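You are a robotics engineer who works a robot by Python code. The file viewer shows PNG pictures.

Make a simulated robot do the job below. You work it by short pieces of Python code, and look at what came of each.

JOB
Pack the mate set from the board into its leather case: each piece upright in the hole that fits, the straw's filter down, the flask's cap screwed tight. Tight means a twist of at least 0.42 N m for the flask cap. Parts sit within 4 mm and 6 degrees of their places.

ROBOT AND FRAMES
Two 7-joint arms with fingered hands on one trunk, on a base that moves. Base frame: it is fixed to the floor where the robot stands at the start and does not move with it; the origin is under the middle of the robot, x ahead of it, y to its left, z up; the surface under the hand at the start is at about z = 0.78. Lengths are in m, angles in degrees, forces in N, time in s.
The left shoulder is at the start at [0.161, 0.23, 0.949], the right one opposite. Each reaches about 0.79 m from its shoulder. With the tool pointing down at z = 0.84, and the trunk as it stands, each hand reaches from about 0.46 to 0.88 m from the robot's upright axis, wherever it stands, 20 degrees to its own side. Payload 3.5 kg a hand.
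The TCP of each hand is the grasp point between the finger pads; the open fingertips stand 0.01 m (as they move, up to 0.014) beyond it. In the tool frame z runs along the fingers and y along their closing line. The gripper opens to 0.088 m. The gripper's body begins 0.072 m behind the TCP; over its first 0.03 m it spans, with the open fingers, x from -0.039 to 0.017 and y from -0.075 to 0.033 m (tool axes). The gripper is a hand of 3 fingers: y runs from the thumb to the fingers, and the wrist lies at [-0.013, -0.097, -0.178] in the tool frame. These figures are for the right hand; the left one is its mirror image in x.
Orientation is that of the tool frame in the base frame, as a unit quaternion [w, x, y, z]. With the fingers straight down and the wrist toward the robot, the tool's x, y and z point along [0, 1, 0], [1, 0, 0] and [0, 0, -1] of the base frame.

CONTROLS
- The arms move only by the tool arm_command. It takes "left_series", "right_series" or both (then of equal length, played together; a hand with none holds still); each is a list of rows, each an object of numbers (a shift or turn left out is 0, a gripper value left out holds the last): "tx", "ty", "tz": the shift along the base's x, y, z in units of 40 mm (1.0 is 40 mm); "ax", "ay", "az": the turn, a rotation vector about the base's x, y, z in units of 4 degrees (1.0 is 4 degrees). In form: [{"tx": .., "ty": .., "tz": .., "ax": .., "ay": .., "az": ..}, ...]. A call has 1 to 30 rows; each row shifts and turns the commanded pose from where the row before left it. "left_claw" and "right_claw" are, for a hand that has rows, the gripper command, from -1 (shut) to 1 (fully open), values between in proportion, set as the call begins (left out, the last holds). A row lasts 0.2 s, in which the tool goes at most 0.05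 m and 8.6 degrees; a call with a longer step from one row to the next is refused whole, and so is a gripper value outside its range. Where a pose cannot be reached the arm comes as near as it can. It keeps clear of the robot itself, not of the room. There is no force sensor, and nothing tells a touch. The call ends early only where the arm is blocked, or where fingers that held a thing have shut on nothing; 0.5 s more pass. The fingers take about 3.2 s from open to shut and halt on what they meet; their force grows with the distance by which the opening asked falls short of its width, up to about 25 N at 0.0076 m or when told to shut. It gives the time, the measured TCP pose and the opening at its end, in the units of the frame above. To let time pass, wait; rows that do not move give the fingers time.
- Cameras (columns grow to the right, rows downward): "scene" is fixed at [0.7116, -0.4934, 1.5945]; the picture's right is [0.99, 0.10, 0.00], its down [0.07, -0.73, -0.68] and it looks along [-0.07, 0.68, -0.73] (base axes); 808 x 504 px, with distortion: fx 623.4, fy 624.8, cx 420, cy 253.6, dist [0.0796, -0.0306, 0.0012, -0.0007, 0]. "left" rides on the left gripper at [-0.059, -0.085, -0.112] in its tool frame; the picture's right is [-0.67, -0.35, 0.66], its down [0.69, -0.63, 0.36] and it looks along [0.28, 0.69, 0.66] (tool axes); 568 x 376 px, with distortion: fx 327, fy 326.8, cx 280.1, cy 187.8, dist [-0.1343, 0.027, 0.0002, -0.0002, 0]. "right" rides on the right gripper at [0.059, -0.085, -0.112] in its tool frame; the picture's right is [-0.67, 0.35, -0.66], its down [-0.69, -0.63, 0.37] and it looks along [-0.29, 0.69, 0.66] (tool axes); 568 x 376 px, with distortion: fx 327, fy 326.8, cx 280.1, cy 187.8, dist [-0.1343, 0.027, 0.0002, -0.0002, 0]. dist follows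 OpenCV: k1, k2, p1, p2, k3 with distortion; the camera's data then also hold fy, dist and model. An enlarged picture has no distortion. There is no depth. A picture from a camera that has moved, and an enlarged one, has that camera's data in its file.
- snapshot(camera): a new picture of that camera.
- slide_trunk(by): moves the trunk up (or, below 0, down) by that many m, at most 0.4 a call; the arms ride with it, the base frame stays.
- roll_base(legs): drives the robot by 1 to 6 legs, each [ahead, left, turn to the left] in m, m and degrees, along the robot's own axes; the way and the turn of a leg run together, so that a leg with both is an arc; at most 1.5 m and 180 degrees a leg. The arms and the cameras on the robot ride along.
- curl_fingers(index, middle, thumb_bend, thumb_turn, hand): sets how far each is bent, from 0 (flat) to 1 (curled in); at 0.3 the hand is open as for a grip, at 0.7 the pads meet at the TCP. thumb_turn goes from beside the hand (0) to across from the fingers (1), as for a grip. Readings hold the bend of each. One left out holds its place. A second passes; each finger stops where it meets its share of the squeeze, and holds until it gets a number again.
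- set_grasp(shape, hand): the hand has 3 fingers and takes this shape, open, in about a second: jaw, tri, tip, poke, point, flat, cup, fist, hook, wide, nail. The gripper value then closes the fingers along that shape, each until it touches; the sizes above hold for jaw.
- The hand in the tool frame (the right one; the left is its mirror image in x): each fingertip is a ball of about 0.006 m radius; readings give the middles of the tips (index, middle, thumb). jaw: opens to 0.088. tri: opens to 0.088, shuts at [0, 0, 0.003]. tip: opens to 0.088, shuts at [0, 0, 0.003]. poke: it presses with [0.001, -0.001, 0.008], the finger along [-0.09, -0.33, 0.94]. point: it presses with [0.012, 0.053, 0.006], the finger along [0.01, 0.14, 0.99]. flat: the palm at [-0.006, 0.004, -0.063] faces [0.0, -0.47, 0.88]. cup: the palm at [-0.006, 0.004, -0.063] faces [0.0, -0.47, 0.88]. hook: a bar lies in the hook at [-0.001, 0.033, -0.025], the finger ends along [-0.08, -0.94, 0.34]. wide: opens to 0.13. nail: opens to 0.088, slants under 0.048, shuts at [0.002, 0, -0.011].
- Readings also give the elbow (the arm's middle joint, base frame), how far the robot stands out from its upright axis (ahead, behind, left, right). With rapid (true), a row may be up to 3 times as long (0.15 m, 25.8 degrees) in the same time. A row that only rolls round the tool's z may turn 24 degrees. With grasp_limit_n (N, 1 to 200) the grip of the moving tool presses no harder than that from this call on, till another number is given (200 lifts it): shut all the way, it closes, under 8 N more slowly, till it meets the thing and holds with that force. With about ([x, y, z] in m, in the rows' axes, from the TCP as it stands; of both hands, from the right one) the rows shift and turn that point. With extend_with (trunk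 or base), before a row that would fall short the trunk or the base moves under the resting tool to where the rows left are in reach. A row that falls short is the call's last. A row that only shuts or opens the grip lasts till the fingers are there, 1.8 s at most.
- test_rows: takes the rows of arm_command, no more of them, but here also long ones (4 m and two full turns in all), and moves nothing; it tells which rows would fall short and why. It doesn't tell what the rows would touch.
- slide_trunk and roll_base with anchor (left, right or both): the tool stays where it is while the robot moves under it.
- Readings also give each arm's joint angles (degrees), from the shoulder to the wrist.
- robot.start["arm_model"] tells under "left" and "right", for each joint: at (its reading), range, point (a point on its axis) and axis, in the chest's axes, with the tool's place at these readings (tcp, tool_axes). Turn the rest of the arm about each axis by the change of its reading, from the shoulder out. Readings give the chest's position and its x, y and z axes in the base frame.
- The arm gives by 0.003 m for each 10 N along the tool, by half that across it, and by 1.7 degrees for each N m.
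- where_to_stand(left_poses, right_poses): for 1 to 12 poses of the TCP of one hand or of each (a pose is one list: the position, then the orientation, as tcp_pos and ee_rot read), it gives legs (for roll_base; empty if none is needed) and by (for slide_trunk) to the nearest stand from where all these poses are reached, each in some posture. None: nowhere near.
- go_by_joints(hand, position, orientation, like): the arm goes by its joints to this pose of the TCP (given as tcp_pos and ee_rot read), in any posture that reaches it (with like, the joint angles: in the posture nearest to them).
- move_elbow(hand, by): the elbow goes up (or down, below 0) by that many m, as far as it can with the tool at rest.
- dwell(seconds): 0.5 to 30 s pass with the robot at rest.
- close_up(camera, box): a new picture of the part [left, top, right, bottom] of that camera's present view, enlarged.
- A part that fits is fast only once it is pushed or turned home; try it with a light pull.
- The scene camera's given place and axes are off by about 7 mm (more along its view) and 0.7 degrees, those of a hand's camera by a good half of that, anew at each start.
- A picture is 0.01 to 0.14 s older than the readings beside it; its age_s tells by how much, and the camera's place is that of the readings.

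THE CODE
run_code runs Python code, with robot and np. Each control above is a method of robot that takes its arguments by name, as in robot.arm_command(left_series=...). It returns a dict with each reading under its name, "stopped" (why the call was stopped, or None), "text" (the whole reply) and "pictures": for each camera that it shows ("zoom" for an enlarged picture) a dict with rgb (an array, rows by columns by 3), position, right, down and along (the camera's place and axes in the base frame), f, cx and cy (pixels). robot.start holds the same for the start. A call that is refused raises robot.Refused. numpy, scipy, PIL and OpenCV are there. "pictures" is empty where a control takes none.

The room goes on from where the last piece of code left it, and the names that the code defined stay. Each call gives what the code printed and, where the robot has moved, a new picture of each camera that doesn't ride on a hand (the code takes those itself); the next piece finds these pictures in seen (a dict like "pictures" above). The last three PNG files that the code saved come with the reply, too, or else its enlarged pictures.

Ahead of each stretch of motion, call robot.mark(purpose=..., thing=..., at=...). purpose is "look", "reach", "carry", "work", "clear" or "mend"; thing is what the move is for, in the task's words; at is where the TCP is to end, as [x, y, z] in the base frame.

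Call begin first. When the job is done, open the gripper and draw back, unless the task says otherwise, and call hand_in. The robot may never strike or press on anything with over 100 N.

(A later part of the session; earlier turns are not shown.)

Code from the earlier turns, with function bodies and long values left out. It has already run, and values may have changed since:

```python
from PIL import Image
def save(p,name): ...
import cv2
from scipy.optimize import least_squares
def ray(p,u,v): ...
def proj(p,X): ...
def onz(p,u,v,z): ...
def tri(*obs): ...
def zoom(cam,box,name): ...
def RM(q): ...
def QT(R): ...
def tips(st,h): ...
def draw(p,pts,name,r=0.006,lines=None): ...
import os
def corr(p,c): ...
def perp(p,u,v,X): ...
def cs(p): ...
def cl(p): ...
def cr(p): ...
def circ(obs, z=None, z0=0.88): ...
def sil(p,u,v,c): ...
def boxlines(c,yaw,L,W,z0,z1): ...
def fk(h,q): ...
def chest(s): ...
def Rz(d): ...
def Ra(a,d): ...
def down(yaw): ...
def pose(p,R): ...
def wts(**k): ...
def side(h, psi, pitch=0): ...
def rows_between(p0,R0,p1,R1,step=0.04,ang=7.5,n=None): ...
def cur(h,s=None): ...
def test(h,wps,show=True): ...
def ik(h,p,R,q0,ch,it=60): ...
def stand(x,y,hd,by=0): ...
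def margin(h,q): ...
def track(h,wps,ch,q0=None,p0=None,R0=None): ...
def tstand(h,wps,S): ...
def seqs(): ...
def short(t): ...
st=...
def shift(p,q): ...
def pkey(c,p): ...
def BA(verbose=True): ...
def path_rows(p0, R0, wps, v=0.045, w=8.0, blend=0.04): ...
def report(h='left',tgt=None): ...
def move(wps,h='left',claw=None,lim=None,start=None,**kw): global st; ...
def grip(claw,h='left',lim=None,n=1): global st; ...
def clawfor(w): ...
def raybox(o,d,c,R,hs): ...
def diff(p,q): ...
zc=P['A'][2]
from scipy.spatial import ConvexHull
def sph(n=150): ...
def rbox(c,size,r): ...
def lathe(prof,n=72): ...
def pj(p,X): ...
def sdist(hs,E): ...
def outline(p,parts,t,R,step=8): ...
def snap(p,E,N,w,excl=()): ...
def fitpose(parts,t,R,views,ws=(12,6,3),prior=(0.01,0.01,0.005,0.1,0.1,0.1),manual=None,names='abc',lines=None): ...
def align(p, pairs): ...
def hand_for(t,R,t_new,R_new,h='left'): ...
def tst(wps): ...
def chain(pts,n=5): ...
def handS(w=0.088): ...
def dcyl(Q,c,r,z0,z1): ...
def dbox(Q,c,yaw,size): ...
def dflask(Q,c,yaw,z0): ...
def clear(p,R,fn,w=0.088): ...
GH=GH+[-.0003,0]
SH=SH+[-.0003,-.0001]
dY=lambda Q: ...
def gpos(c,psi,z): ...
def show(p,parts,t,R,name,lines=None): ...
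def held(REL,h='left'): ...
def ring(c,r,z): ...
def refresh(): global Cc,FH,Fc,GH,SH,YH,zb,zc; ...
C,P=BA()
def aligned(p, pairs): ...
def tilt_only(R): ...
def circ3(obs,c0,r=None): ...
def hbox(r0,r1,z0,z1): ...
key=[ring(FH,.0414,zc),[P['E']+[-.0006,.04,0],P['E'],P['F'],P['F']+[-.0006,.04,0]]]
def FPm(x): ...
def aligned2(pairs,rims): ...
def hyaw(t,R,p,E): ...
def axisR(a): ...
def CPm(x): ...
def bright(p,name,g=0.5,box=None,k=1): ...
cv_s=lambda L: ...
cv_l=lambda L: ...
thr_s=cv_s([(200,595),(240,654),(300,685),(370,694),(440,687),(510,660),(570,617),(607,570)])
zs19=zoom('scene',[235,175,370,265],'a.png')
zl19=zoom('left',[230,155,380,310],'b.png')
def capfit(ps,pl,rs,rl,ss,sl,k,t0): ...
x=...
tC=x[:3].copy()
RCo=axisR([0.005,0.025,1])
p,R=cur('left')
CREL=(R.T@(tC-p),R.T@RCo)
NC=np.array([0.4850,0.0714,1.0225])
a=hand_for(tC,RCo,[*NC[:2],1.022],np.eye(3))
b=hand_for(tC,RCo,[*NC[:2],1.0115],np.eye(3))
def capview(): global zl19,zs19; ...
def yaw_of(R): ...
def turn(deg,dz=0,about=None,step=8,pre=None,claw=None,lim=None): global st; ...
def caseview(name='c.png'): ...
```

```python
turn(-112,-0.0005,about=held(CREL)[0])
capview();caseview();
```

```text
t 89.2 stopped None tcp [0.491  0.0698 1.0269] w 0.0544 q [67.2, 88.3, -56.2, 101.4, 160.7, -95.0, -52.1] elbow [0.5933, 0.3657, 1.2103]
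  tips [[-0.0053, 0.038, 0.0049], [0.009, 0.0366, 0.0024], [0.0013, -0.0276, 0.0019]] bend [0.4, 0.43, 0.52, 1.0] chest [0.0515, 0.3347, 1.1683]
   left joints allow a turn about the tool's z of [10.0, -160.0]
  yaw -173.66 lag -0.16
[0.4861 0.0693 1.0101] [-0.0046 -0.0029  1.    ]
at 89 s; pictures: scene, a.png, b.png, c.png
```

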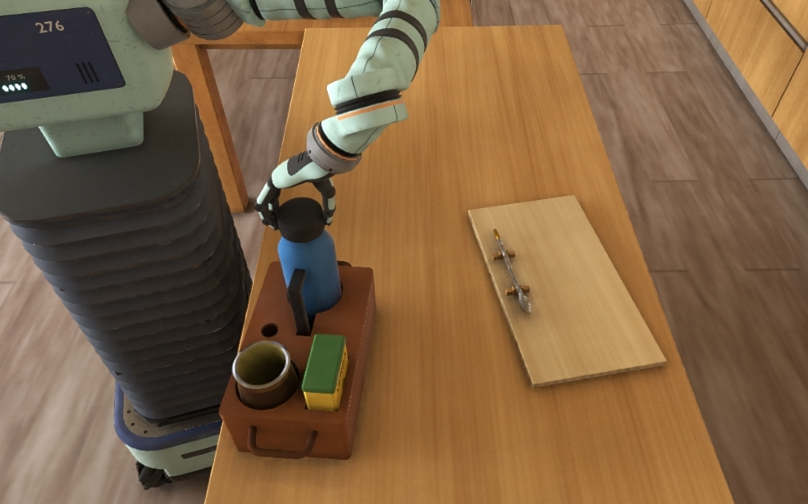

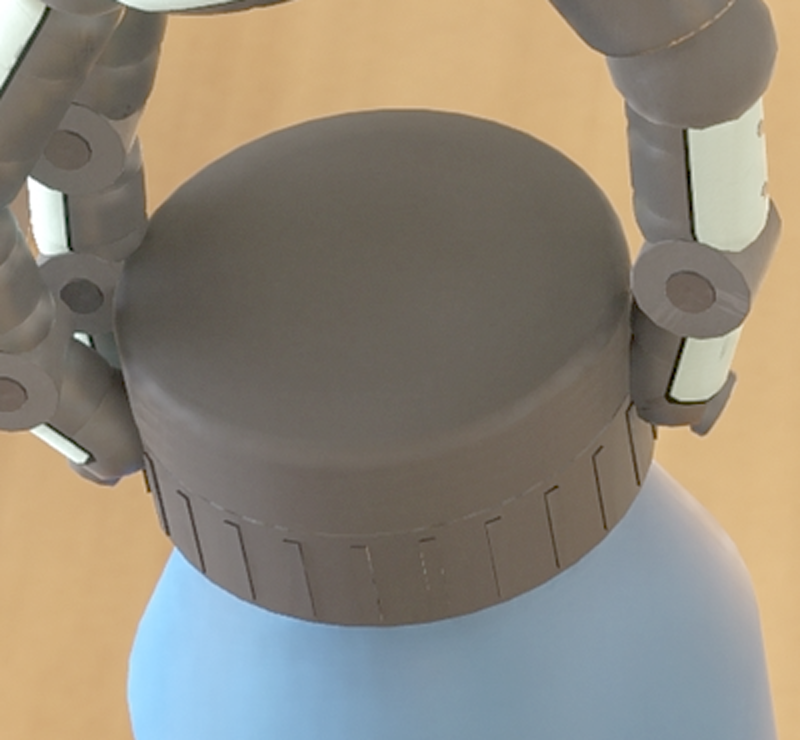

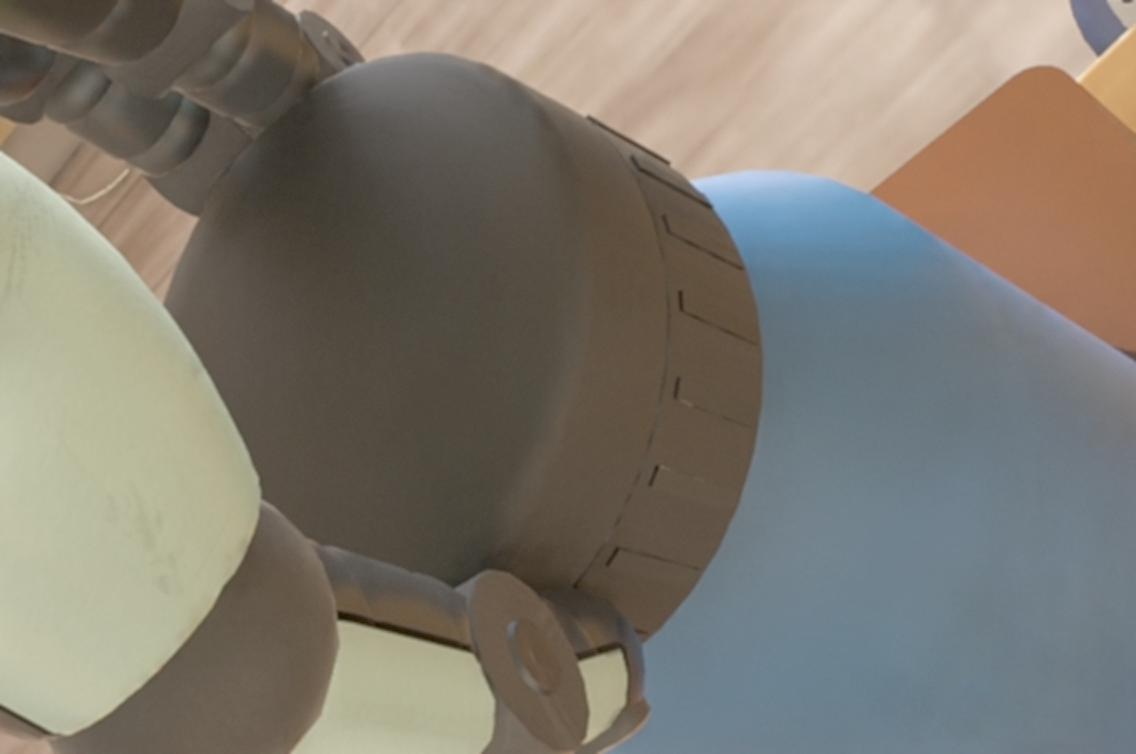

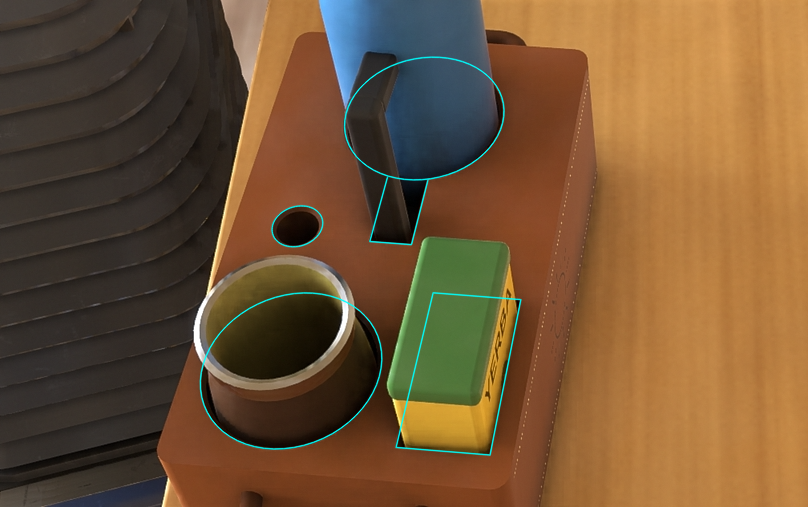

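```python
grip(1.0)
NC=np.array([0.4853,0.0712,1.0225])
def capgrasp(yaw,z): 
    R=down(yaw);return np.array([*NC[:2],z])-0.001*R[:,0],R
move([capgrasp(-160,1.0275),capgrasp(-90,1.027),capgrasp(-18,1.0265)],w=8.5)
capview();os.remove('c.png')
```

```text
t 91.2 stopped None tcp [0.4901 0.0713 1.0259] w 0.0805 q [67.1, 88.2, -56.2, 101.5, 160.5, -95.0, -52.2] elbow [0.5923, 0.3641, 1.2103]
  tips [[-0.0056, 0.0485, 0.0023], [0.0091, 0.0505, 0.0031], [0.0, -0.0501, 0.0009]] bend [0.32, 0.3, 0.34, 0.97] chest [0.052, 0.3346, 1.1683]
   left joints allow a turn about the tool's z of [10.0, -160.0]
t 96.1 stopped None tcp [0.485  0.0704 1.0261] w 0.0805 q [86.9, 84.2, -73.6, 135.2, 110.3, -125.4, 162.8] elbow [0.5844, 0.3266, 1.2427]
  err mm [ 0.   0.2 -0.4] deg [ 0.04 -0.25  0.18]
  tips [[-0.0056, 0.0485, 0.0023], [0.0091, 0.0505, 0.0031], [0.0, -0.0501, 0.0009]] bend [0.32, 0.3, 0.34, 0.97] chest [0.0516, 0.3345, 1.168]
   left joints allow a turn about the tool's z of [160.0, -10.0]
[0.4898 0.0682 1.0094] [-0.0017  0.0404  0.9992]
at 97 s; pictures: scene, a.png, b.png
```

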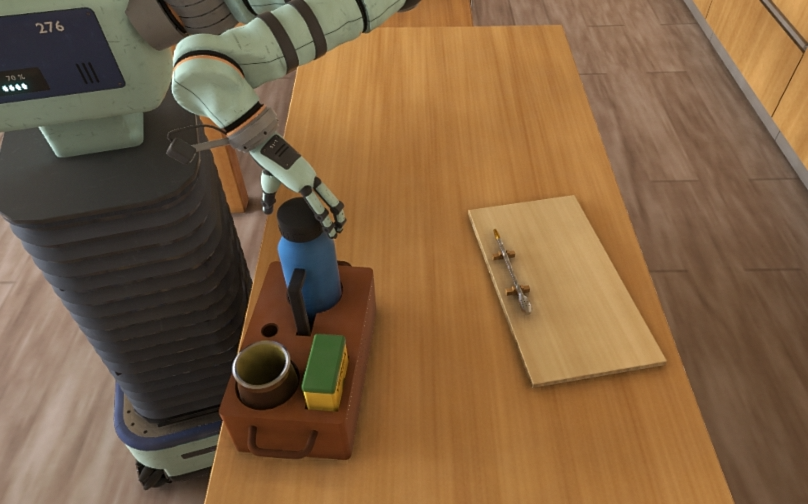

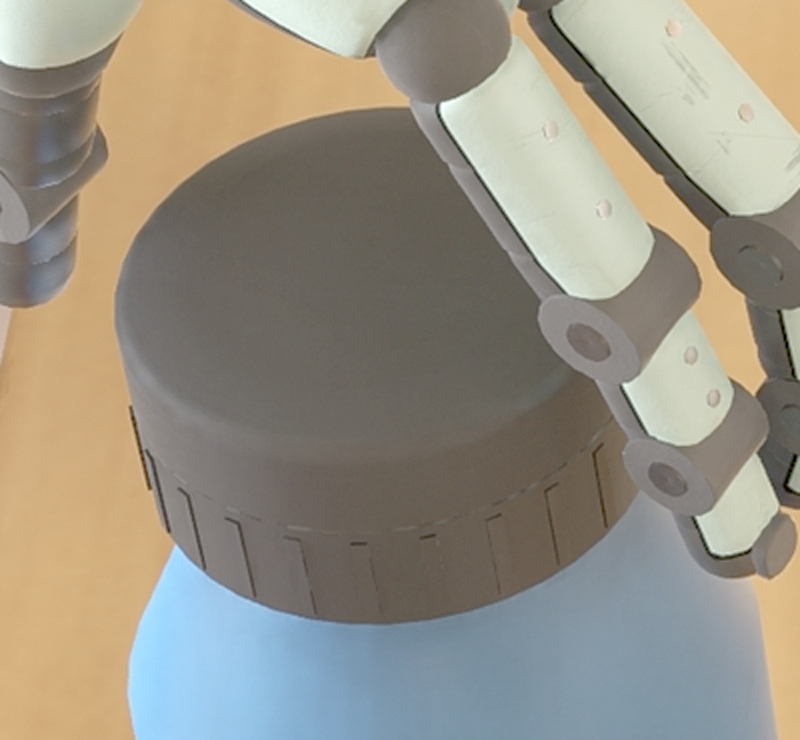

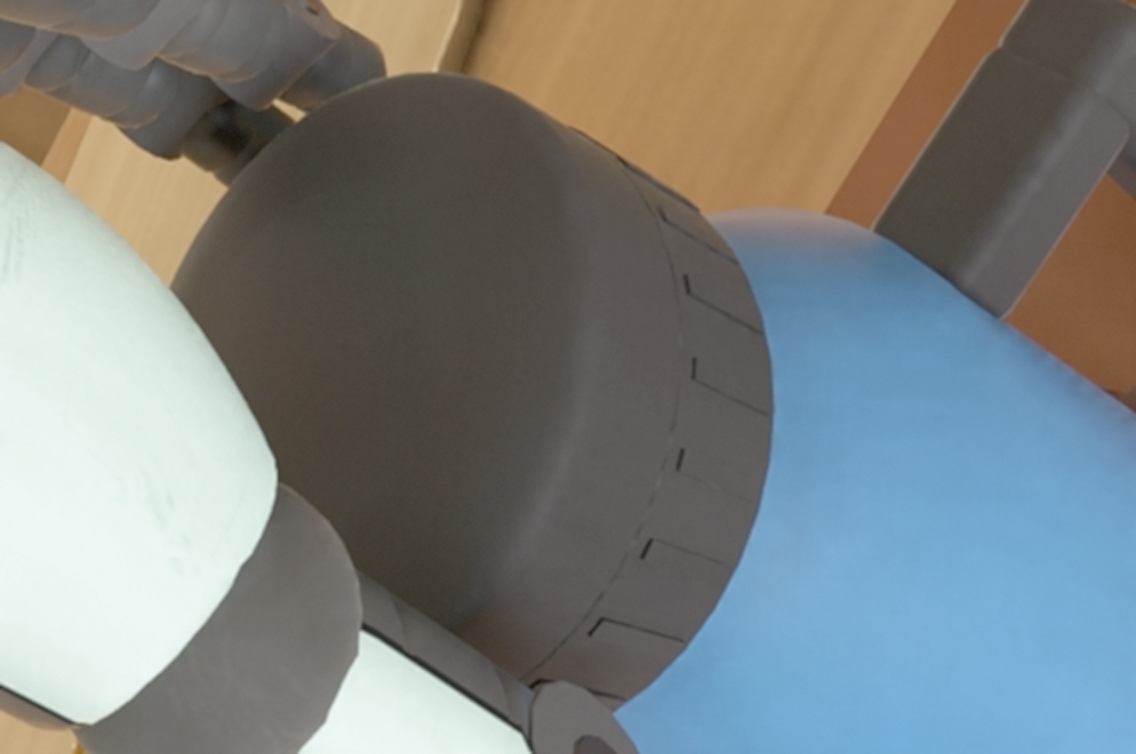

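```python
grip(-1,lim=200)
zlg=zoom('left',[230,155,380,310],'b.png')
turn(-88,-0.001,about=NC)
capview();caseview()
Image.fromarray(np.hstack([(255*(np.array(z['rgb'])/255.)**.55).astype('uint8') for z in (zlg,zl19)])).save('b.png')
```

```text
t 100.9 stopped None tcp [0.4849 0.0701 1.0259] w 0.0478 q [86.9, 84.2, -73.6, 135.2, 110.2, -125.4, 162.6] elbow [0.5844, 0.3266, 1.2427]
  tips [[-0.0053, 0.0312, 0.0036], [0.0089, 0.0311, 0.0031], [-0.0003, -0.0317, 0.0033]] bend [0.47, 0.47, 0.49, 0.99] chest [0.0516, 0.3342, 1.168]
   left joints allow a turn about the tool's z of [160.0, -10.0]
t 103.6 stopped None tcp [0.4854 0.0711 1.0243] w 0.0447 q [63.6, 105.8, -58.5, 127.3, 113.4, -48.0, 13.7] elbow [0.5724, 0.4409, 1.2557]
  tips [[-0.0058, 0.0309, 0.0033], [0.0093, 0.0308, 0.0027], [0.0006, -0.0316, 0.0026]] bend [0.47, 0.47, 0.53, 1.0] chest [0.0524, 0.3347, 1.1679]
   left joints allow a turn about the tool's z of [70.0, -90.0]
  yaw -105.87 lag 0.11
[0.4834 0.0662 1.0076] [0.0398 0.0029 0.9992]
at 104 s; pictures: scene, a.png, c.png, b.png
```

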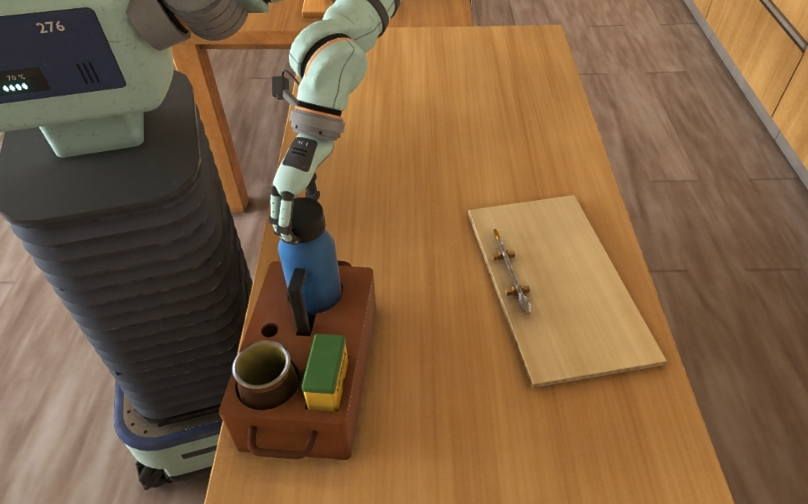

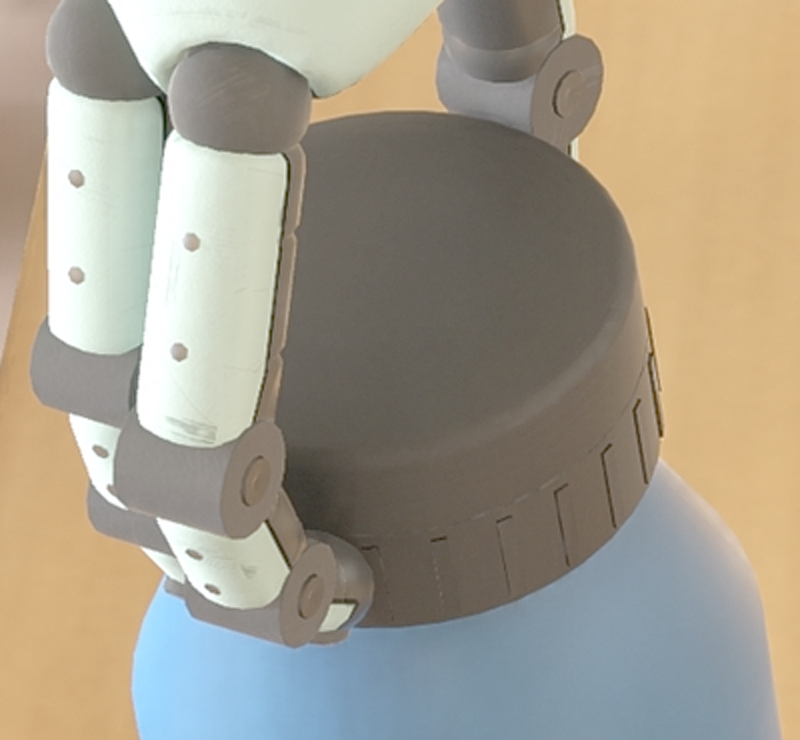

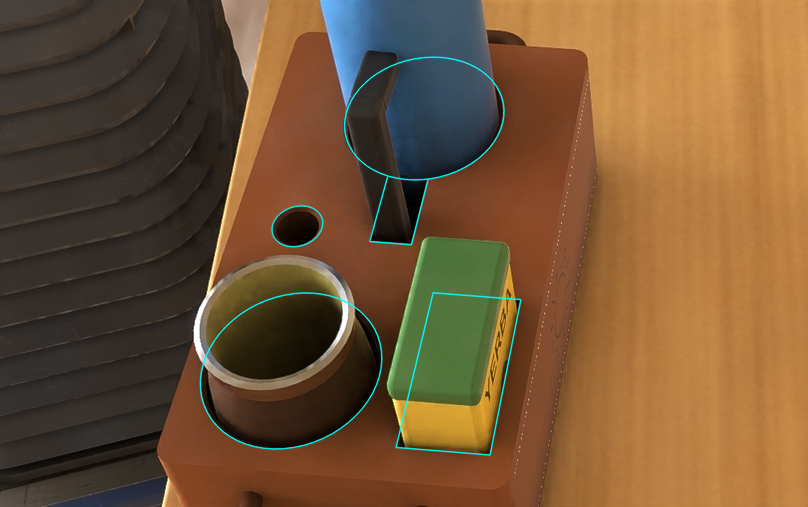

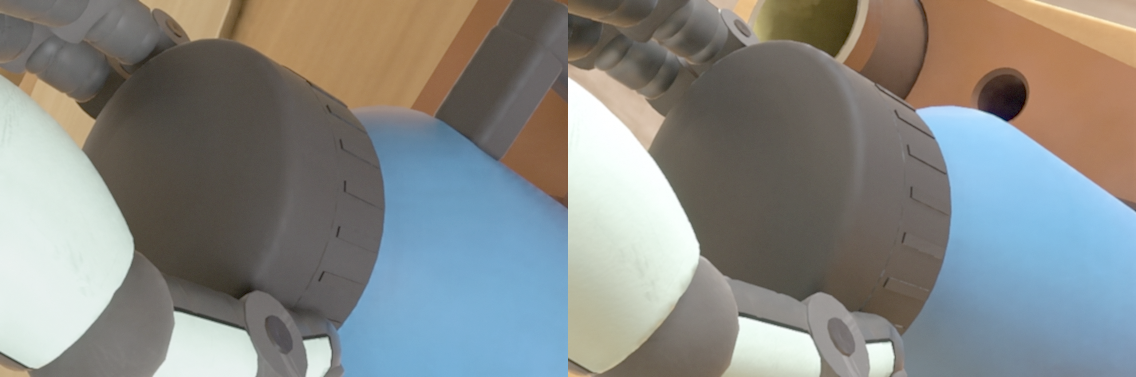

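```python
def gray(z): return cv2.GaussianBlur(cv2.cvtColor(np.array(z['rgb']).astype('uint8'),cv2.COLOR_RGB2LAB).astype('float32'),(0,0),1)
def pshift(a,b,box,m=25):
    A,B=gray(a),gray(b);x0,y0,x1,y1=box
    r=cv2.matchTemplate(B[y0-m:y1+m,x0-m:x1+m],A[y0:y1,x0:x1],cv2.TM_CCOEFF_NORMED);_,v,_,l=cv2.minMaxLoc(r);return (l[0]-m,l[1]-m)
cv0=caseview()
def watch():
    z=caseview();h=pshift(cv0,z,(350,120,395,165));c=pshift(cv0,z,(385,370,520,470));print('  handle px',h,'case px',c);return h,c
for i in range(3):
    turn(-23,-0.00025,about=NC,step=6);h,c=watch()
    if abs(h[0])>=3 or abs(c[0])>=2: break
capview();Image.fromarray(np.hstack([(255*(np.array(z['rgb'])/255.)**.55).astype('uint8') for z in (zlg,zl19)])).save('b.png')
```

```text
t 104.7 stopped None tcp [0.4853 0.0715 1.0242] w 0.0446 q [62.1, 101.8, -56.6, 118.4, 137.8, -57.2, -21.7] elbow [0.5807, 0.4277, 1.2424]
  tips [[-0.0058, 0.0309, 0.0033], [0.0093, 0.0308, 0.0027], [0.0001, -0.0321, 0.0029]] bend [0.47, 0.47, 0.54, 1.0] chest [0.0527, 0.3344, 1.1679]
   left joints allow a turn about the tool's z of [50.0, -120.0]
  yaw -128.64 lag 0.23
  handle px (-1, -1) case px (0, 0)
t 106.0 stopped None tcp [0.4857 0.0716 1.0239] w 0.0446 q [65.9, 95.2, -58.5, 109.0, 153.1, -75.4, -41.5] elbow [0.5885, 0.3974, 1.227]
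  tips [[-0.0058, 0.0309, 0.0033], [0.0093, 0.0308, 0.0027], [0.0001, -0.0321, 0.0029]] bend [0.47, 0.47, 0.54, 1.0] chest [0.0524, 0.335, 1.1683]
   left joints allow a turn about the tool's z of [30.0, -140.0]
  yaw -151.75 lag -0.11
  handle px (-1, -1) case px (0, 0)
t 107.2 stopped None tcp [0.4852 0.0719 1.024 ] w 0.0446 q [68.6, 87.1, -58.1, 100.7, 162.4, -96.7, -51.3] elbow [0.592, 0.358, 1.2065]
  tips [[-0.0058, 0.0309, 0.0033], [0.0093, 0.0308, 0.0027], [0.0001, -0.0321, 0.0029]] bend [0.47, 0.47, 0.54, 1.0] chest [0.0524, 0.3345, 1.1683]
   left joints allow a turn about the tool's z of [0.0, -160.0]
  yaw -174.73 lag 0.02
  handle px (-1, 1) case px (0, 0)
[0.4799 0.072  1.0073] [ 0.0163 -0.036   0.9992]
at 107 s; pictures: scene, c.png, a.png, b.png
```

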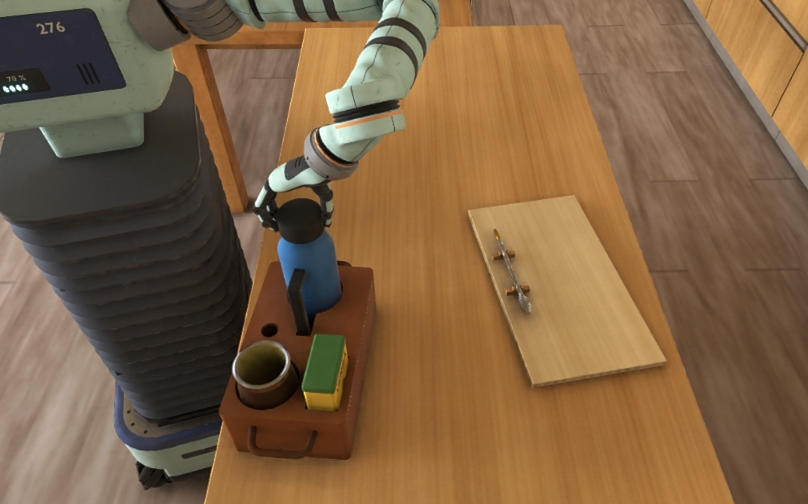

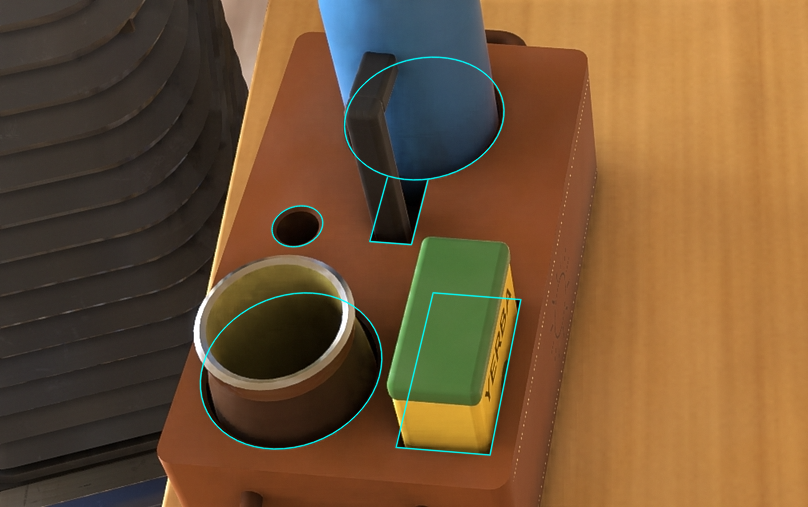

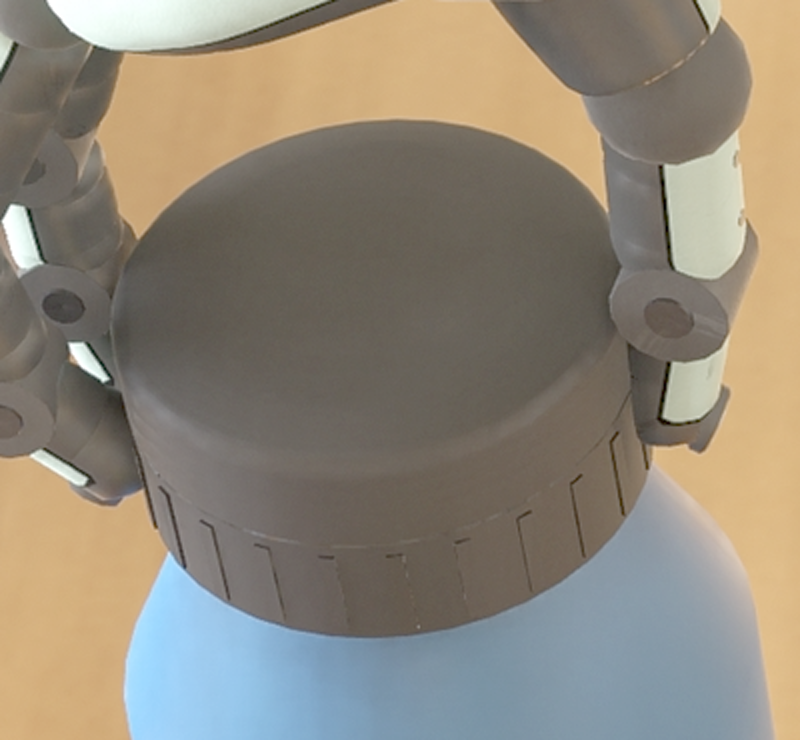

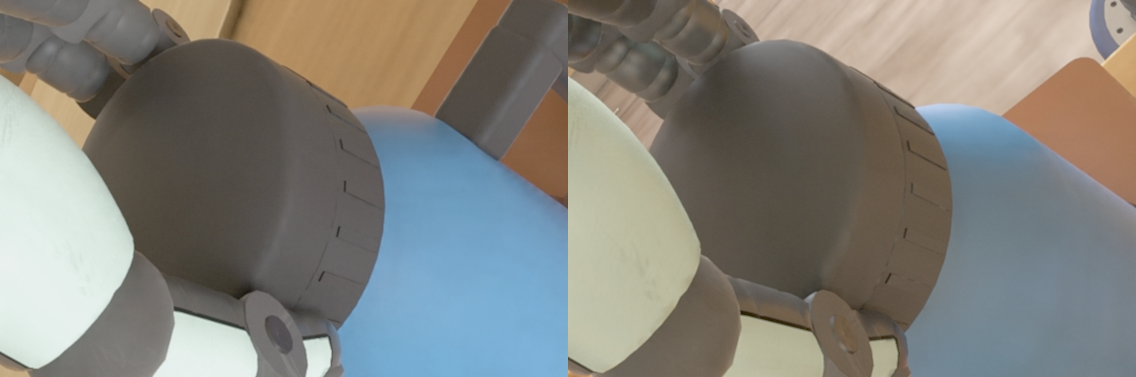

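```python
grip(1.0)
move([capgrasp(-90,1.0245),capgrasp(-18,1.0245)],w=8.5)
grip(-1,lim=200)
zlg=zoom('left',[230,155,380,310],'b.png');yaw0=yaw_of(cur('left')[1]);cmd=0
for i in range(6):
    turn(-26,-0.0003,about=NC,step=6.5);cmd-=26;h,c=watch()
    if abs(h[0])>=3 or abs(c[0])>=2 or st['stopped']: break
print('total lag',yaw_of(cur('left')[1])-yaw0-cmd)
capview();Image.fromarray(np.hstack([(255*(np.array(z['rgb'])/255.)**.55).astype('uint8') for z in (zlg,zl19)])).save('b.png')
```

```text
t 109.1 stopped None tcp [0.4848 0.0722 1.0238] w 0.0812 q [68.6, 87.1, -58.1, 100.8, 162.3, -96.6, -51.2] elbow [0.592, 0.358, 1.2065]
  tips [[-0.0049, 0.0491, 0.002], [0.01, 0.05, 0.0036], [-0.0002, -0.0509, 0.0009]] bend [0.3, 0.3, 0.35, 0.97] chest [0.0522, 0.3347, 1.1683]
   left joints allow a turn about the tool's z of [0.0, -160.0]
t 114.0 stopped None tcp [0.4848 0.0691 1.0255] w 0.0812 q [85.2, 84.1, -71.9, 135.1, 109.8, -125.4, 162.4] elbow [0.5851, 0.3287, 1.2363]
  err mm [-0.2 -1.1  1. ] deg [-0.16  0.03  0.02]
  tips [[-0.0049, 0.0491, 0.002], [0.01, 0.05, 0.0036], [-0.0002, -0.0509, 0.0009]] bend [0.3, 0.3, 0.35, 0.97] chest [0.0517, 0.3339, 1.1695]
   left joints allow a turn about the tool's z of [160.0, -10.0]
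t 116.2 stopped None tcp [0.4845 0.069  1.0254] w 0.0466 q [85.2, 84.1, -71.9, 135.1, 109.8, -125.4, 162.3] elbow [0.5851, 0.3287, 1.2363]
  tips [[-0.0047, 0.0331, 0.0031], [0.0096, 0.033, 0.0035], [0.0, -0.03, 0.0023]] bend [0.46, 0.46, 0.53, 1.0] chest [0.0515, 0.3338, 1.1694]
   left joints allow a turn about the tool's z of [160.0, -10.0]
t 117.5 stopped None tcp [0.4849 0.0695 1.0247] w 0.046 q [73.2, 93.4, -60.8, 139.0, 91.8, -99.1, 122.1] elbow [0.5873, 0.3835, 1.2348]
  tips [[-0.0057, 0.0318, 0.0027], [0.01, 0.032, 0.0032], [-0.0009, -0.0306, 0.0026]] bend [0.46, 0.46, 0.53, 0.99] chest [0.0516, 0.3343, 1.1694]
   left joints allow a turn about the tool's z of [140.0, -30.0]
  yaw -44.35 lag -0.22
  handle px (0, -1) case px (0, 0)
t 118.7 stopped None tcp [0.4848 0.0697 1.0244] w 0.0456 q [65.9, 102.0, -56.8, 137.0, 86.7, -69.2, 81.0] elbow [0.5793, 0.4249, 1.2506]
  tips [[-0.0057, 0.0318, 0.0027], [0.0097, 0.0332, 0.003], [-0.0001, -0.0293, 0.0035]] bend [0.46, 0.46, 0.55, 1.0] chest [0.0518, 0.3353, 1.1688]
   left joints allow a turn about the tool's z of [110.0, -60.0]
  yaw -70.3 lag 0.05
  handle px (0, 0) case px (0, 0)
t 119.9 stopped None tcp [0.4846 0.0714 1.0241] w 0.0454 q [62.6, 105.8, -56.8, 130.5, 102.4, -49.6, 32.9] elbow [0.5774, 0.441, 1.257]
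  tips [[-0.0057, 0.0318, 0.0027], [0.0097, 0.0332, 0.003], [-0.0001, -0.0293, 0.0035]] bend [0.46, 0.46, 0.55, 1.0] chest [0.0522, 0.3351, 1.1688]
   left joints allow a turn about the tool's z of [80.0, -80.0]
  yaw -96.19 lag 0.11
  handle px (-1, 1) case px (0, 0)
t 121.0 stopped None tcp [0.4845 0.0718 1.0239] w 0.0454 q [60.7, 102.9, -55.4, 120.9, 131.6, -53.4, -13.4] elbow [0.5781, 0.4313, 1.2461]
  tips [[-0.0057, 0.0318, 0.0027], [0.0097, 0.0332, 0.003], [0.0002, -0.0294, 0.0026]] bend [0.46, 0.46, 0.55, 1.0] chest [0.0516, 0.3351, 1.1673]
   left joints allow a turn about the tool's z of [60.0, -110.0]
  yaw -122.3 lag -0.11
  handle px (-2, 0) case px (0, 0)
t 122.1 stopped None tcp [0.4842 0.0712 1.0238] w 0.0454 q [64.6, 95.8, -57.5, 110.3, 150.8, -72.7, -38.5] elbow [0.5871, 0.399, 1.2284]
  tips [[-0.0057, 0.0318, 0.0027], [0.0097, 0.0332, 0.003], [0.0002, -0.0294, 0.0026]] bend [0.46, 0.46, 0.55, 1.0] chest [0.0516, 0.3348, 1.1675]
   left joints allow a turn about the tool's z of [30.0, -130.0]
  yaw -148.0 lag 0.3
  handle px (-3, -1) case px (0, 0)
total lag 0.1411663788952353
[0.4794 0.069  1.0071] [ 0.0332 -0.0306  0.999 ]
at 122 s; pictures: scene, c.png, a.png, b.png
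```

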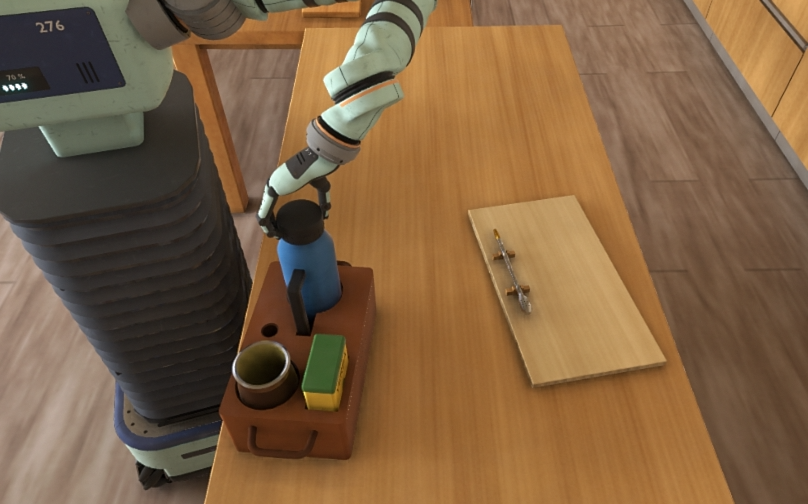

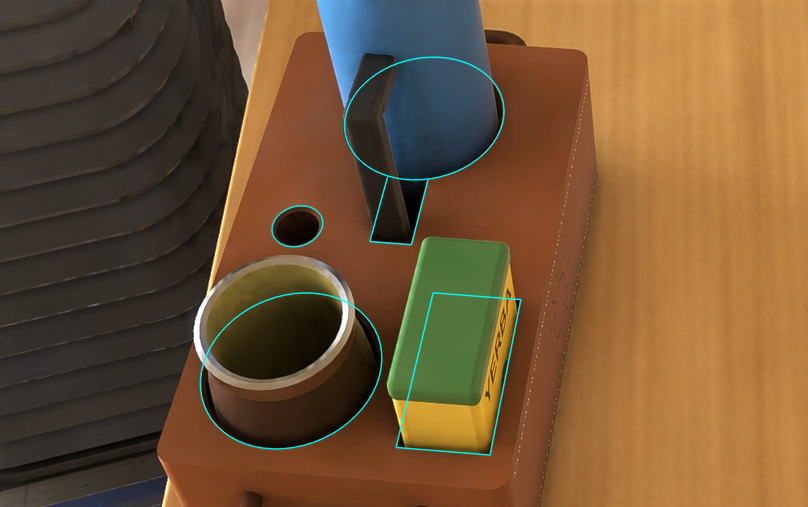

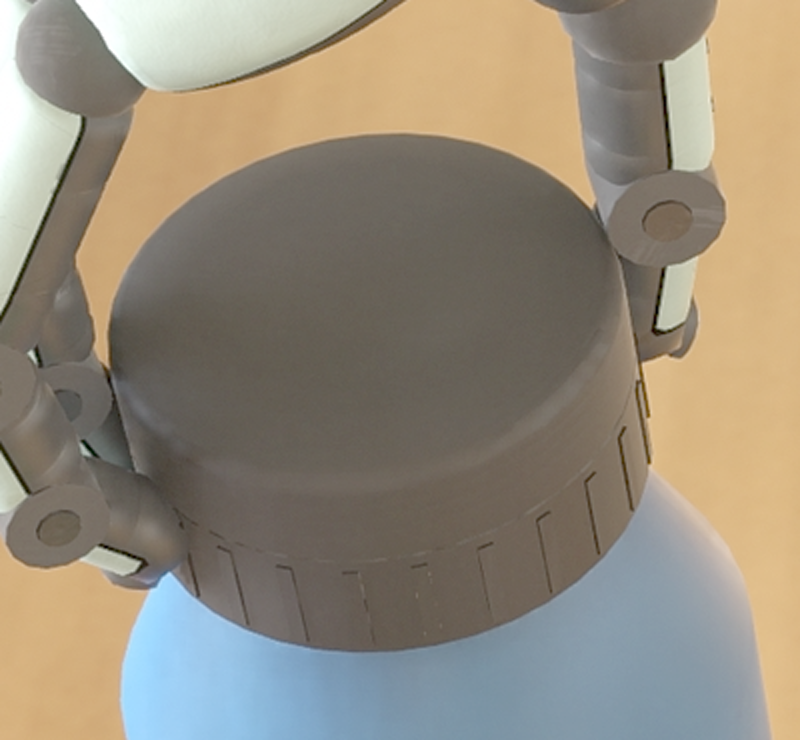

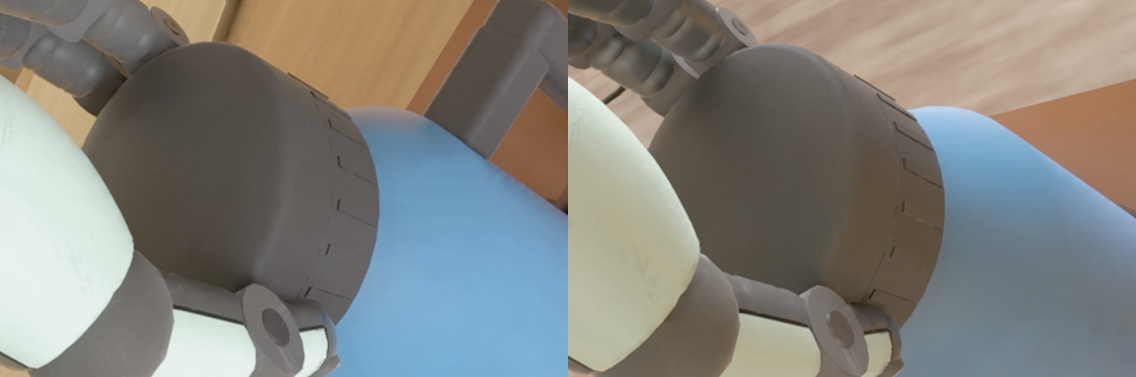

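```python
def both():
    capview();Image.fromarray(np.hstack([(255*(np.array(z['rgb'])/255.)**.55).astype('uint8') for z in (zlg,zl19)])).save('b.png');print('total lag',(yaw_of(cur('left')[1])-yaw0-cmd+180)%360-180)
turn(-27,-0.0003,about=NC,step=6.8);cmd-=27;h,c=watch();both()
```

```text
t 123.3 stopped None tcp [0.4841 0.0711 1.0235] w 0.0454 q [67.7, 86.4, -57.1, 100.5, 162.2, -97.6, -50.8] elbow [0.5947, 0.3565, 1.2067]
  tips [[-0.0057, 0.0318, 0.0027], [0.0097, 0.0332, 0.003], [0.0002, -0.0294, 0.0026]] bend [0.46, 0.46, 0.55, 1.0] chest [0.0514, 0.3348, 1.1676]
   left joints allow a turn about the tool's z of [0.0, -160.0]
  yaw -175.38 lag -0.38
  handle px (-4, -2) case px (0, 0)
[0.4789 0.0713 1.0068] [ 0.0132 -0.0391  0.9991]
total lag -0.24098907569060657
at 123 s; pictures: scene, c.png, a.png, b.png
```

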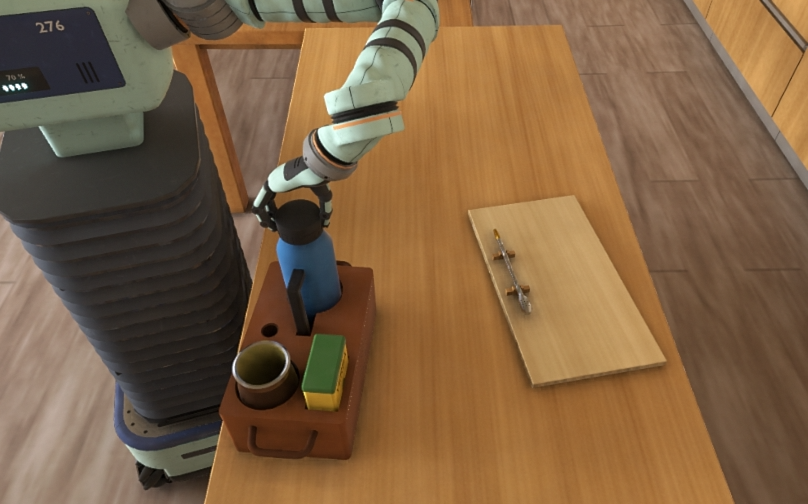

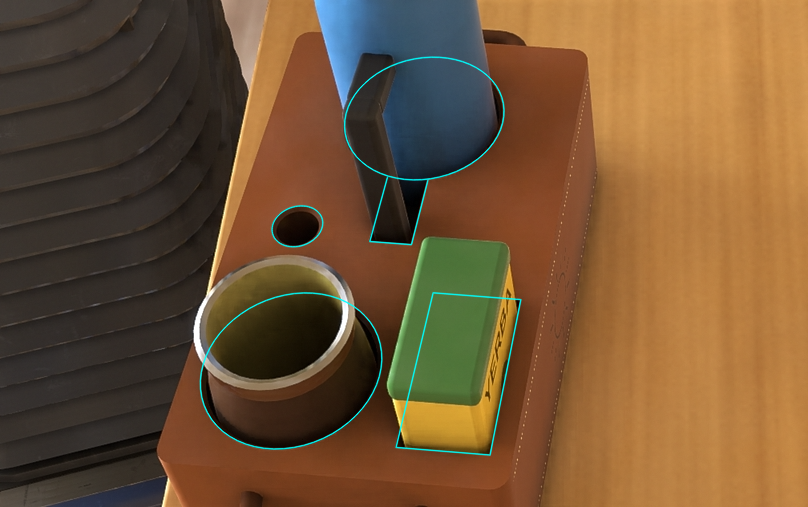

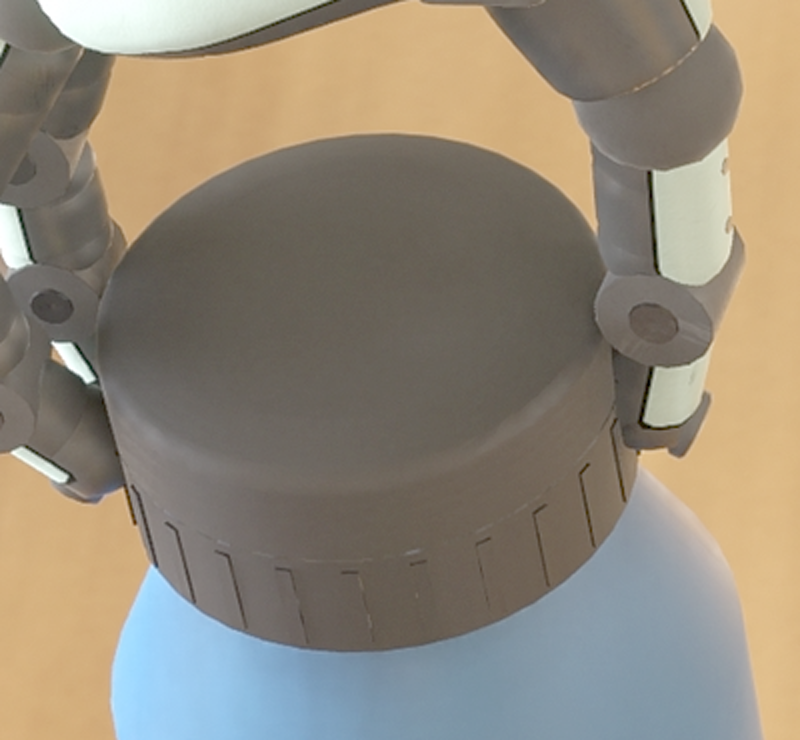

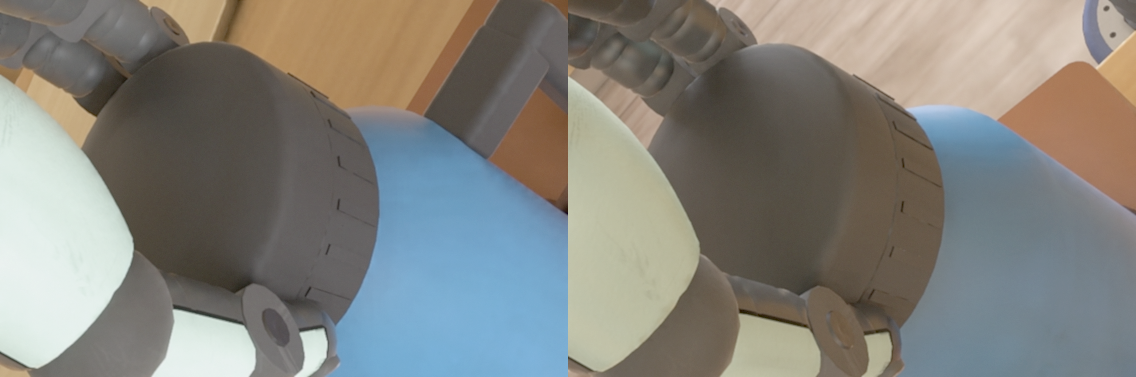

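```python
def watch():
    z=caseview();h=pshift(cv0,z,(350,120,395,165));c=pshift(cv0,z,(385,370,520,470));zl=zoom('left',[230,155,380,310],'b.png')
    r=pshift(zlg,zl,(315,140,360,300),15);print('  handle px',h,'case px',c,'ribs px',r);return h,c,r
grip(1.0)
move([capgrasp(-90,1.023),capgrasp(-18,1.0225)],w=8.5)
grip(-1,lim=200)
zlg=zoom('left',[230,155,380,310],'b.png');yaw0=yaw_of(cur('left')[1]);cmd=0
for i in range(7):
    turn(-22,-0.00024,about=NC,step=5.5);cmd-=22;h,c,r=watch();lag=yaw_of(cur('left')[1])-yaw0-cmd
    if abs(h[0])>=6 or abs(c[0])>=2 or lag>0.6 or abs(r[1])>=7 or st['stopped']: break
both()
```

```text
t 125.0 stopped None tcp [0.4838 0.0735 1.0223] w 0.0857 q [67.5, 86.4, -57.0, 100.6, 162.2, -97.5, -50.8] elbow [0.5897, 0.3568, 1.2049]
  tips [[-0.0064, 0.0495, 0.0025], [0.0089, 0.0498, 0.0031], [0.0004, -0.0504, 0.001]] bend [0.3, 0.3, 0.33, 0.97] chest [0.0516, 0.335, 1.1684]
   left joints allow a turn about the tool's z of [0.0, -160.0]
t 129.7 stopped None tcp [0.485  0.0687 1.0229] w 0.0832 q [84.6, 83.7, -71.6, 135.0, 109.8, -125.9, 162.8] elbow [0.5855, 0.3286, 1.2363]
  err mm [ 0.  -1.5  0.4] deg [0.   0.   0.02]
  tips [[-0.005, 0.0505, 0.0018], [0.0089, 0.0498, 0.0031], [0.0004, -0.0504, 0.001]] bend [0.3, 0.3, 0.34, 0.97] chest [0.0514, 0.335, 1.1683]
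   left joints allow a turn about the tool's z of [160.0, -10.0]
t 131.6 stopped None tcp [0.4845 0.0686 1.023 ] w 0.0467 q [84.5, 83.7, -71.6, 134.9, 109.8, -125.8, 162.6] elbow [0.5855, 0.3286, 1.2363]
  tips [[-0.0049, 0.0339, 0.0033], [0.0089, 0.0356, 0.0029], [-0.0001, -0.0298, 0.0037]] bend [0.45, 0.44, 0.54, 1.0] chest [0.0511, 0.335, 1.1683]
   left joints allow a turn about the tool's z of [160.0, -10.0]
t 132.7 stopped None tcp [0.4846 0.07   1.0232] w 0.0456 q [74.0, 91.2, -61.7, 138.6, 93.8, -104.5, 129.2] elbow [0.5894, 0.3729, 1.2313]
  tips [[-0.0042, 0.0337, 0.003], [0.0102, 0.0346, 0.0029], [-0.0001, -0.0298, 0.0037]] bend [0.45, 0.44, 0.55, 1.0] chest [0.0519, 0.3362, 1.1679]
   left joints allow a turn about the tool's z of [140.0, -30.0]
  yaw -39.84 lag 0.14
  handle px (1, 1) case px (0, 0) ribs px (2, -3)
t 133.9 stopped None tcp [0.4833 0.0703 1.0218] w 0.0456 q [66.9, 99.0, -56.9, 138.3, 86.2, -79.2, 95.2] elbow [0.5837, 0.4102, 1.2417]
  tips [[-0.0045, 0.0329, 0.0033], [0.0102, 0.0346, 0.0029], [0.0011, -0.0292, 0.0018]] bend [0.45, 0.44, 0.55, 1.0] chest [0.0521, 0.3363, 1.1679]
   left joints allow a turn about the tool's z of [120.0, -50.0]
  yaw -61.76 lag 0.08
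  handle px (-1, 0) case px (0, 0) ribs px (0, 1)
t 135.1 stopped None tcp [0.4835 0.0708 1.0216] w 0.0456 q [62.6, 104.6, -55.9, 134.3, 90.7, -56.3, 57.5] elbow [0.5755, 0.4386, 1.2539]
  tips [[-0.0045, 0.0329, 0.0033], [0.0102, 0.0346, 0.0029], [0.0011, -0.0301, 0.0021]] bend [0.45, 0.44, 0.57, 1.0] chest [0.0521, 0.3365, 1.1679]
   left joints allow a turn about the tool's z of [100.0, -70.0]
  yaw -84.04 lag -0.28
  handle px (-2, -1) case px (0, 0) ribs px (-1, 3)
t 136.2 stopped None tcp [0.4843 0.0711 1.0217] w 0.0456 q [60.9, 105.1, -55.9, 127.3, 112.6, -48.3, 14.6] elbow [0.5773, 0.44, 1.2528]
  tips [[-0.0045, 0.0329, 0.0033], [0.0102, 0.0346, 0.0029], [0.0011, -0.0301, 0.0021]] bend [0.45, 0.44, 0.57, 1.0] chest [0.0515, 0.3354, 1.1677]
   left joints allow a turn about the tool's z of [70.0, -90.0]
  yaw -105.74 lag 0.3
  handle px (-3, -1) case px (0, 0) ribs px (0, 4)
t 137.4 stopped None tcp [0.4848 0.0715 1.0216] w 0.0456 q [59.3, 101.3, -53.9, 118.7, 136.1, -56.7, -20.1] elbow [0.5819, 0.4252, 1.2405]
  tips [[-0.0045, 0.0329, 0.0033], [0.0102, 0.0346, 0.0029], [0.0011, -0.0301, 0.0021]] bend [0.45, 0.44, 0.58, 1.0] chest [0.0516, 0.3354, 1.1677]
   left joints allow a turn about the tool's z of [50.0, -110.0]
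  yaw -127.81 lag -0.07
  handle px (-3, -1) case px (0, 0) ribs px (-7, 15)
[0.4811 0.0677 1.0049] [ 0.0391 -0.0129  0.9992]
total lag 0.16663219350502345
at 137 s; pictures: scene, c.png, a.png, b.png
```

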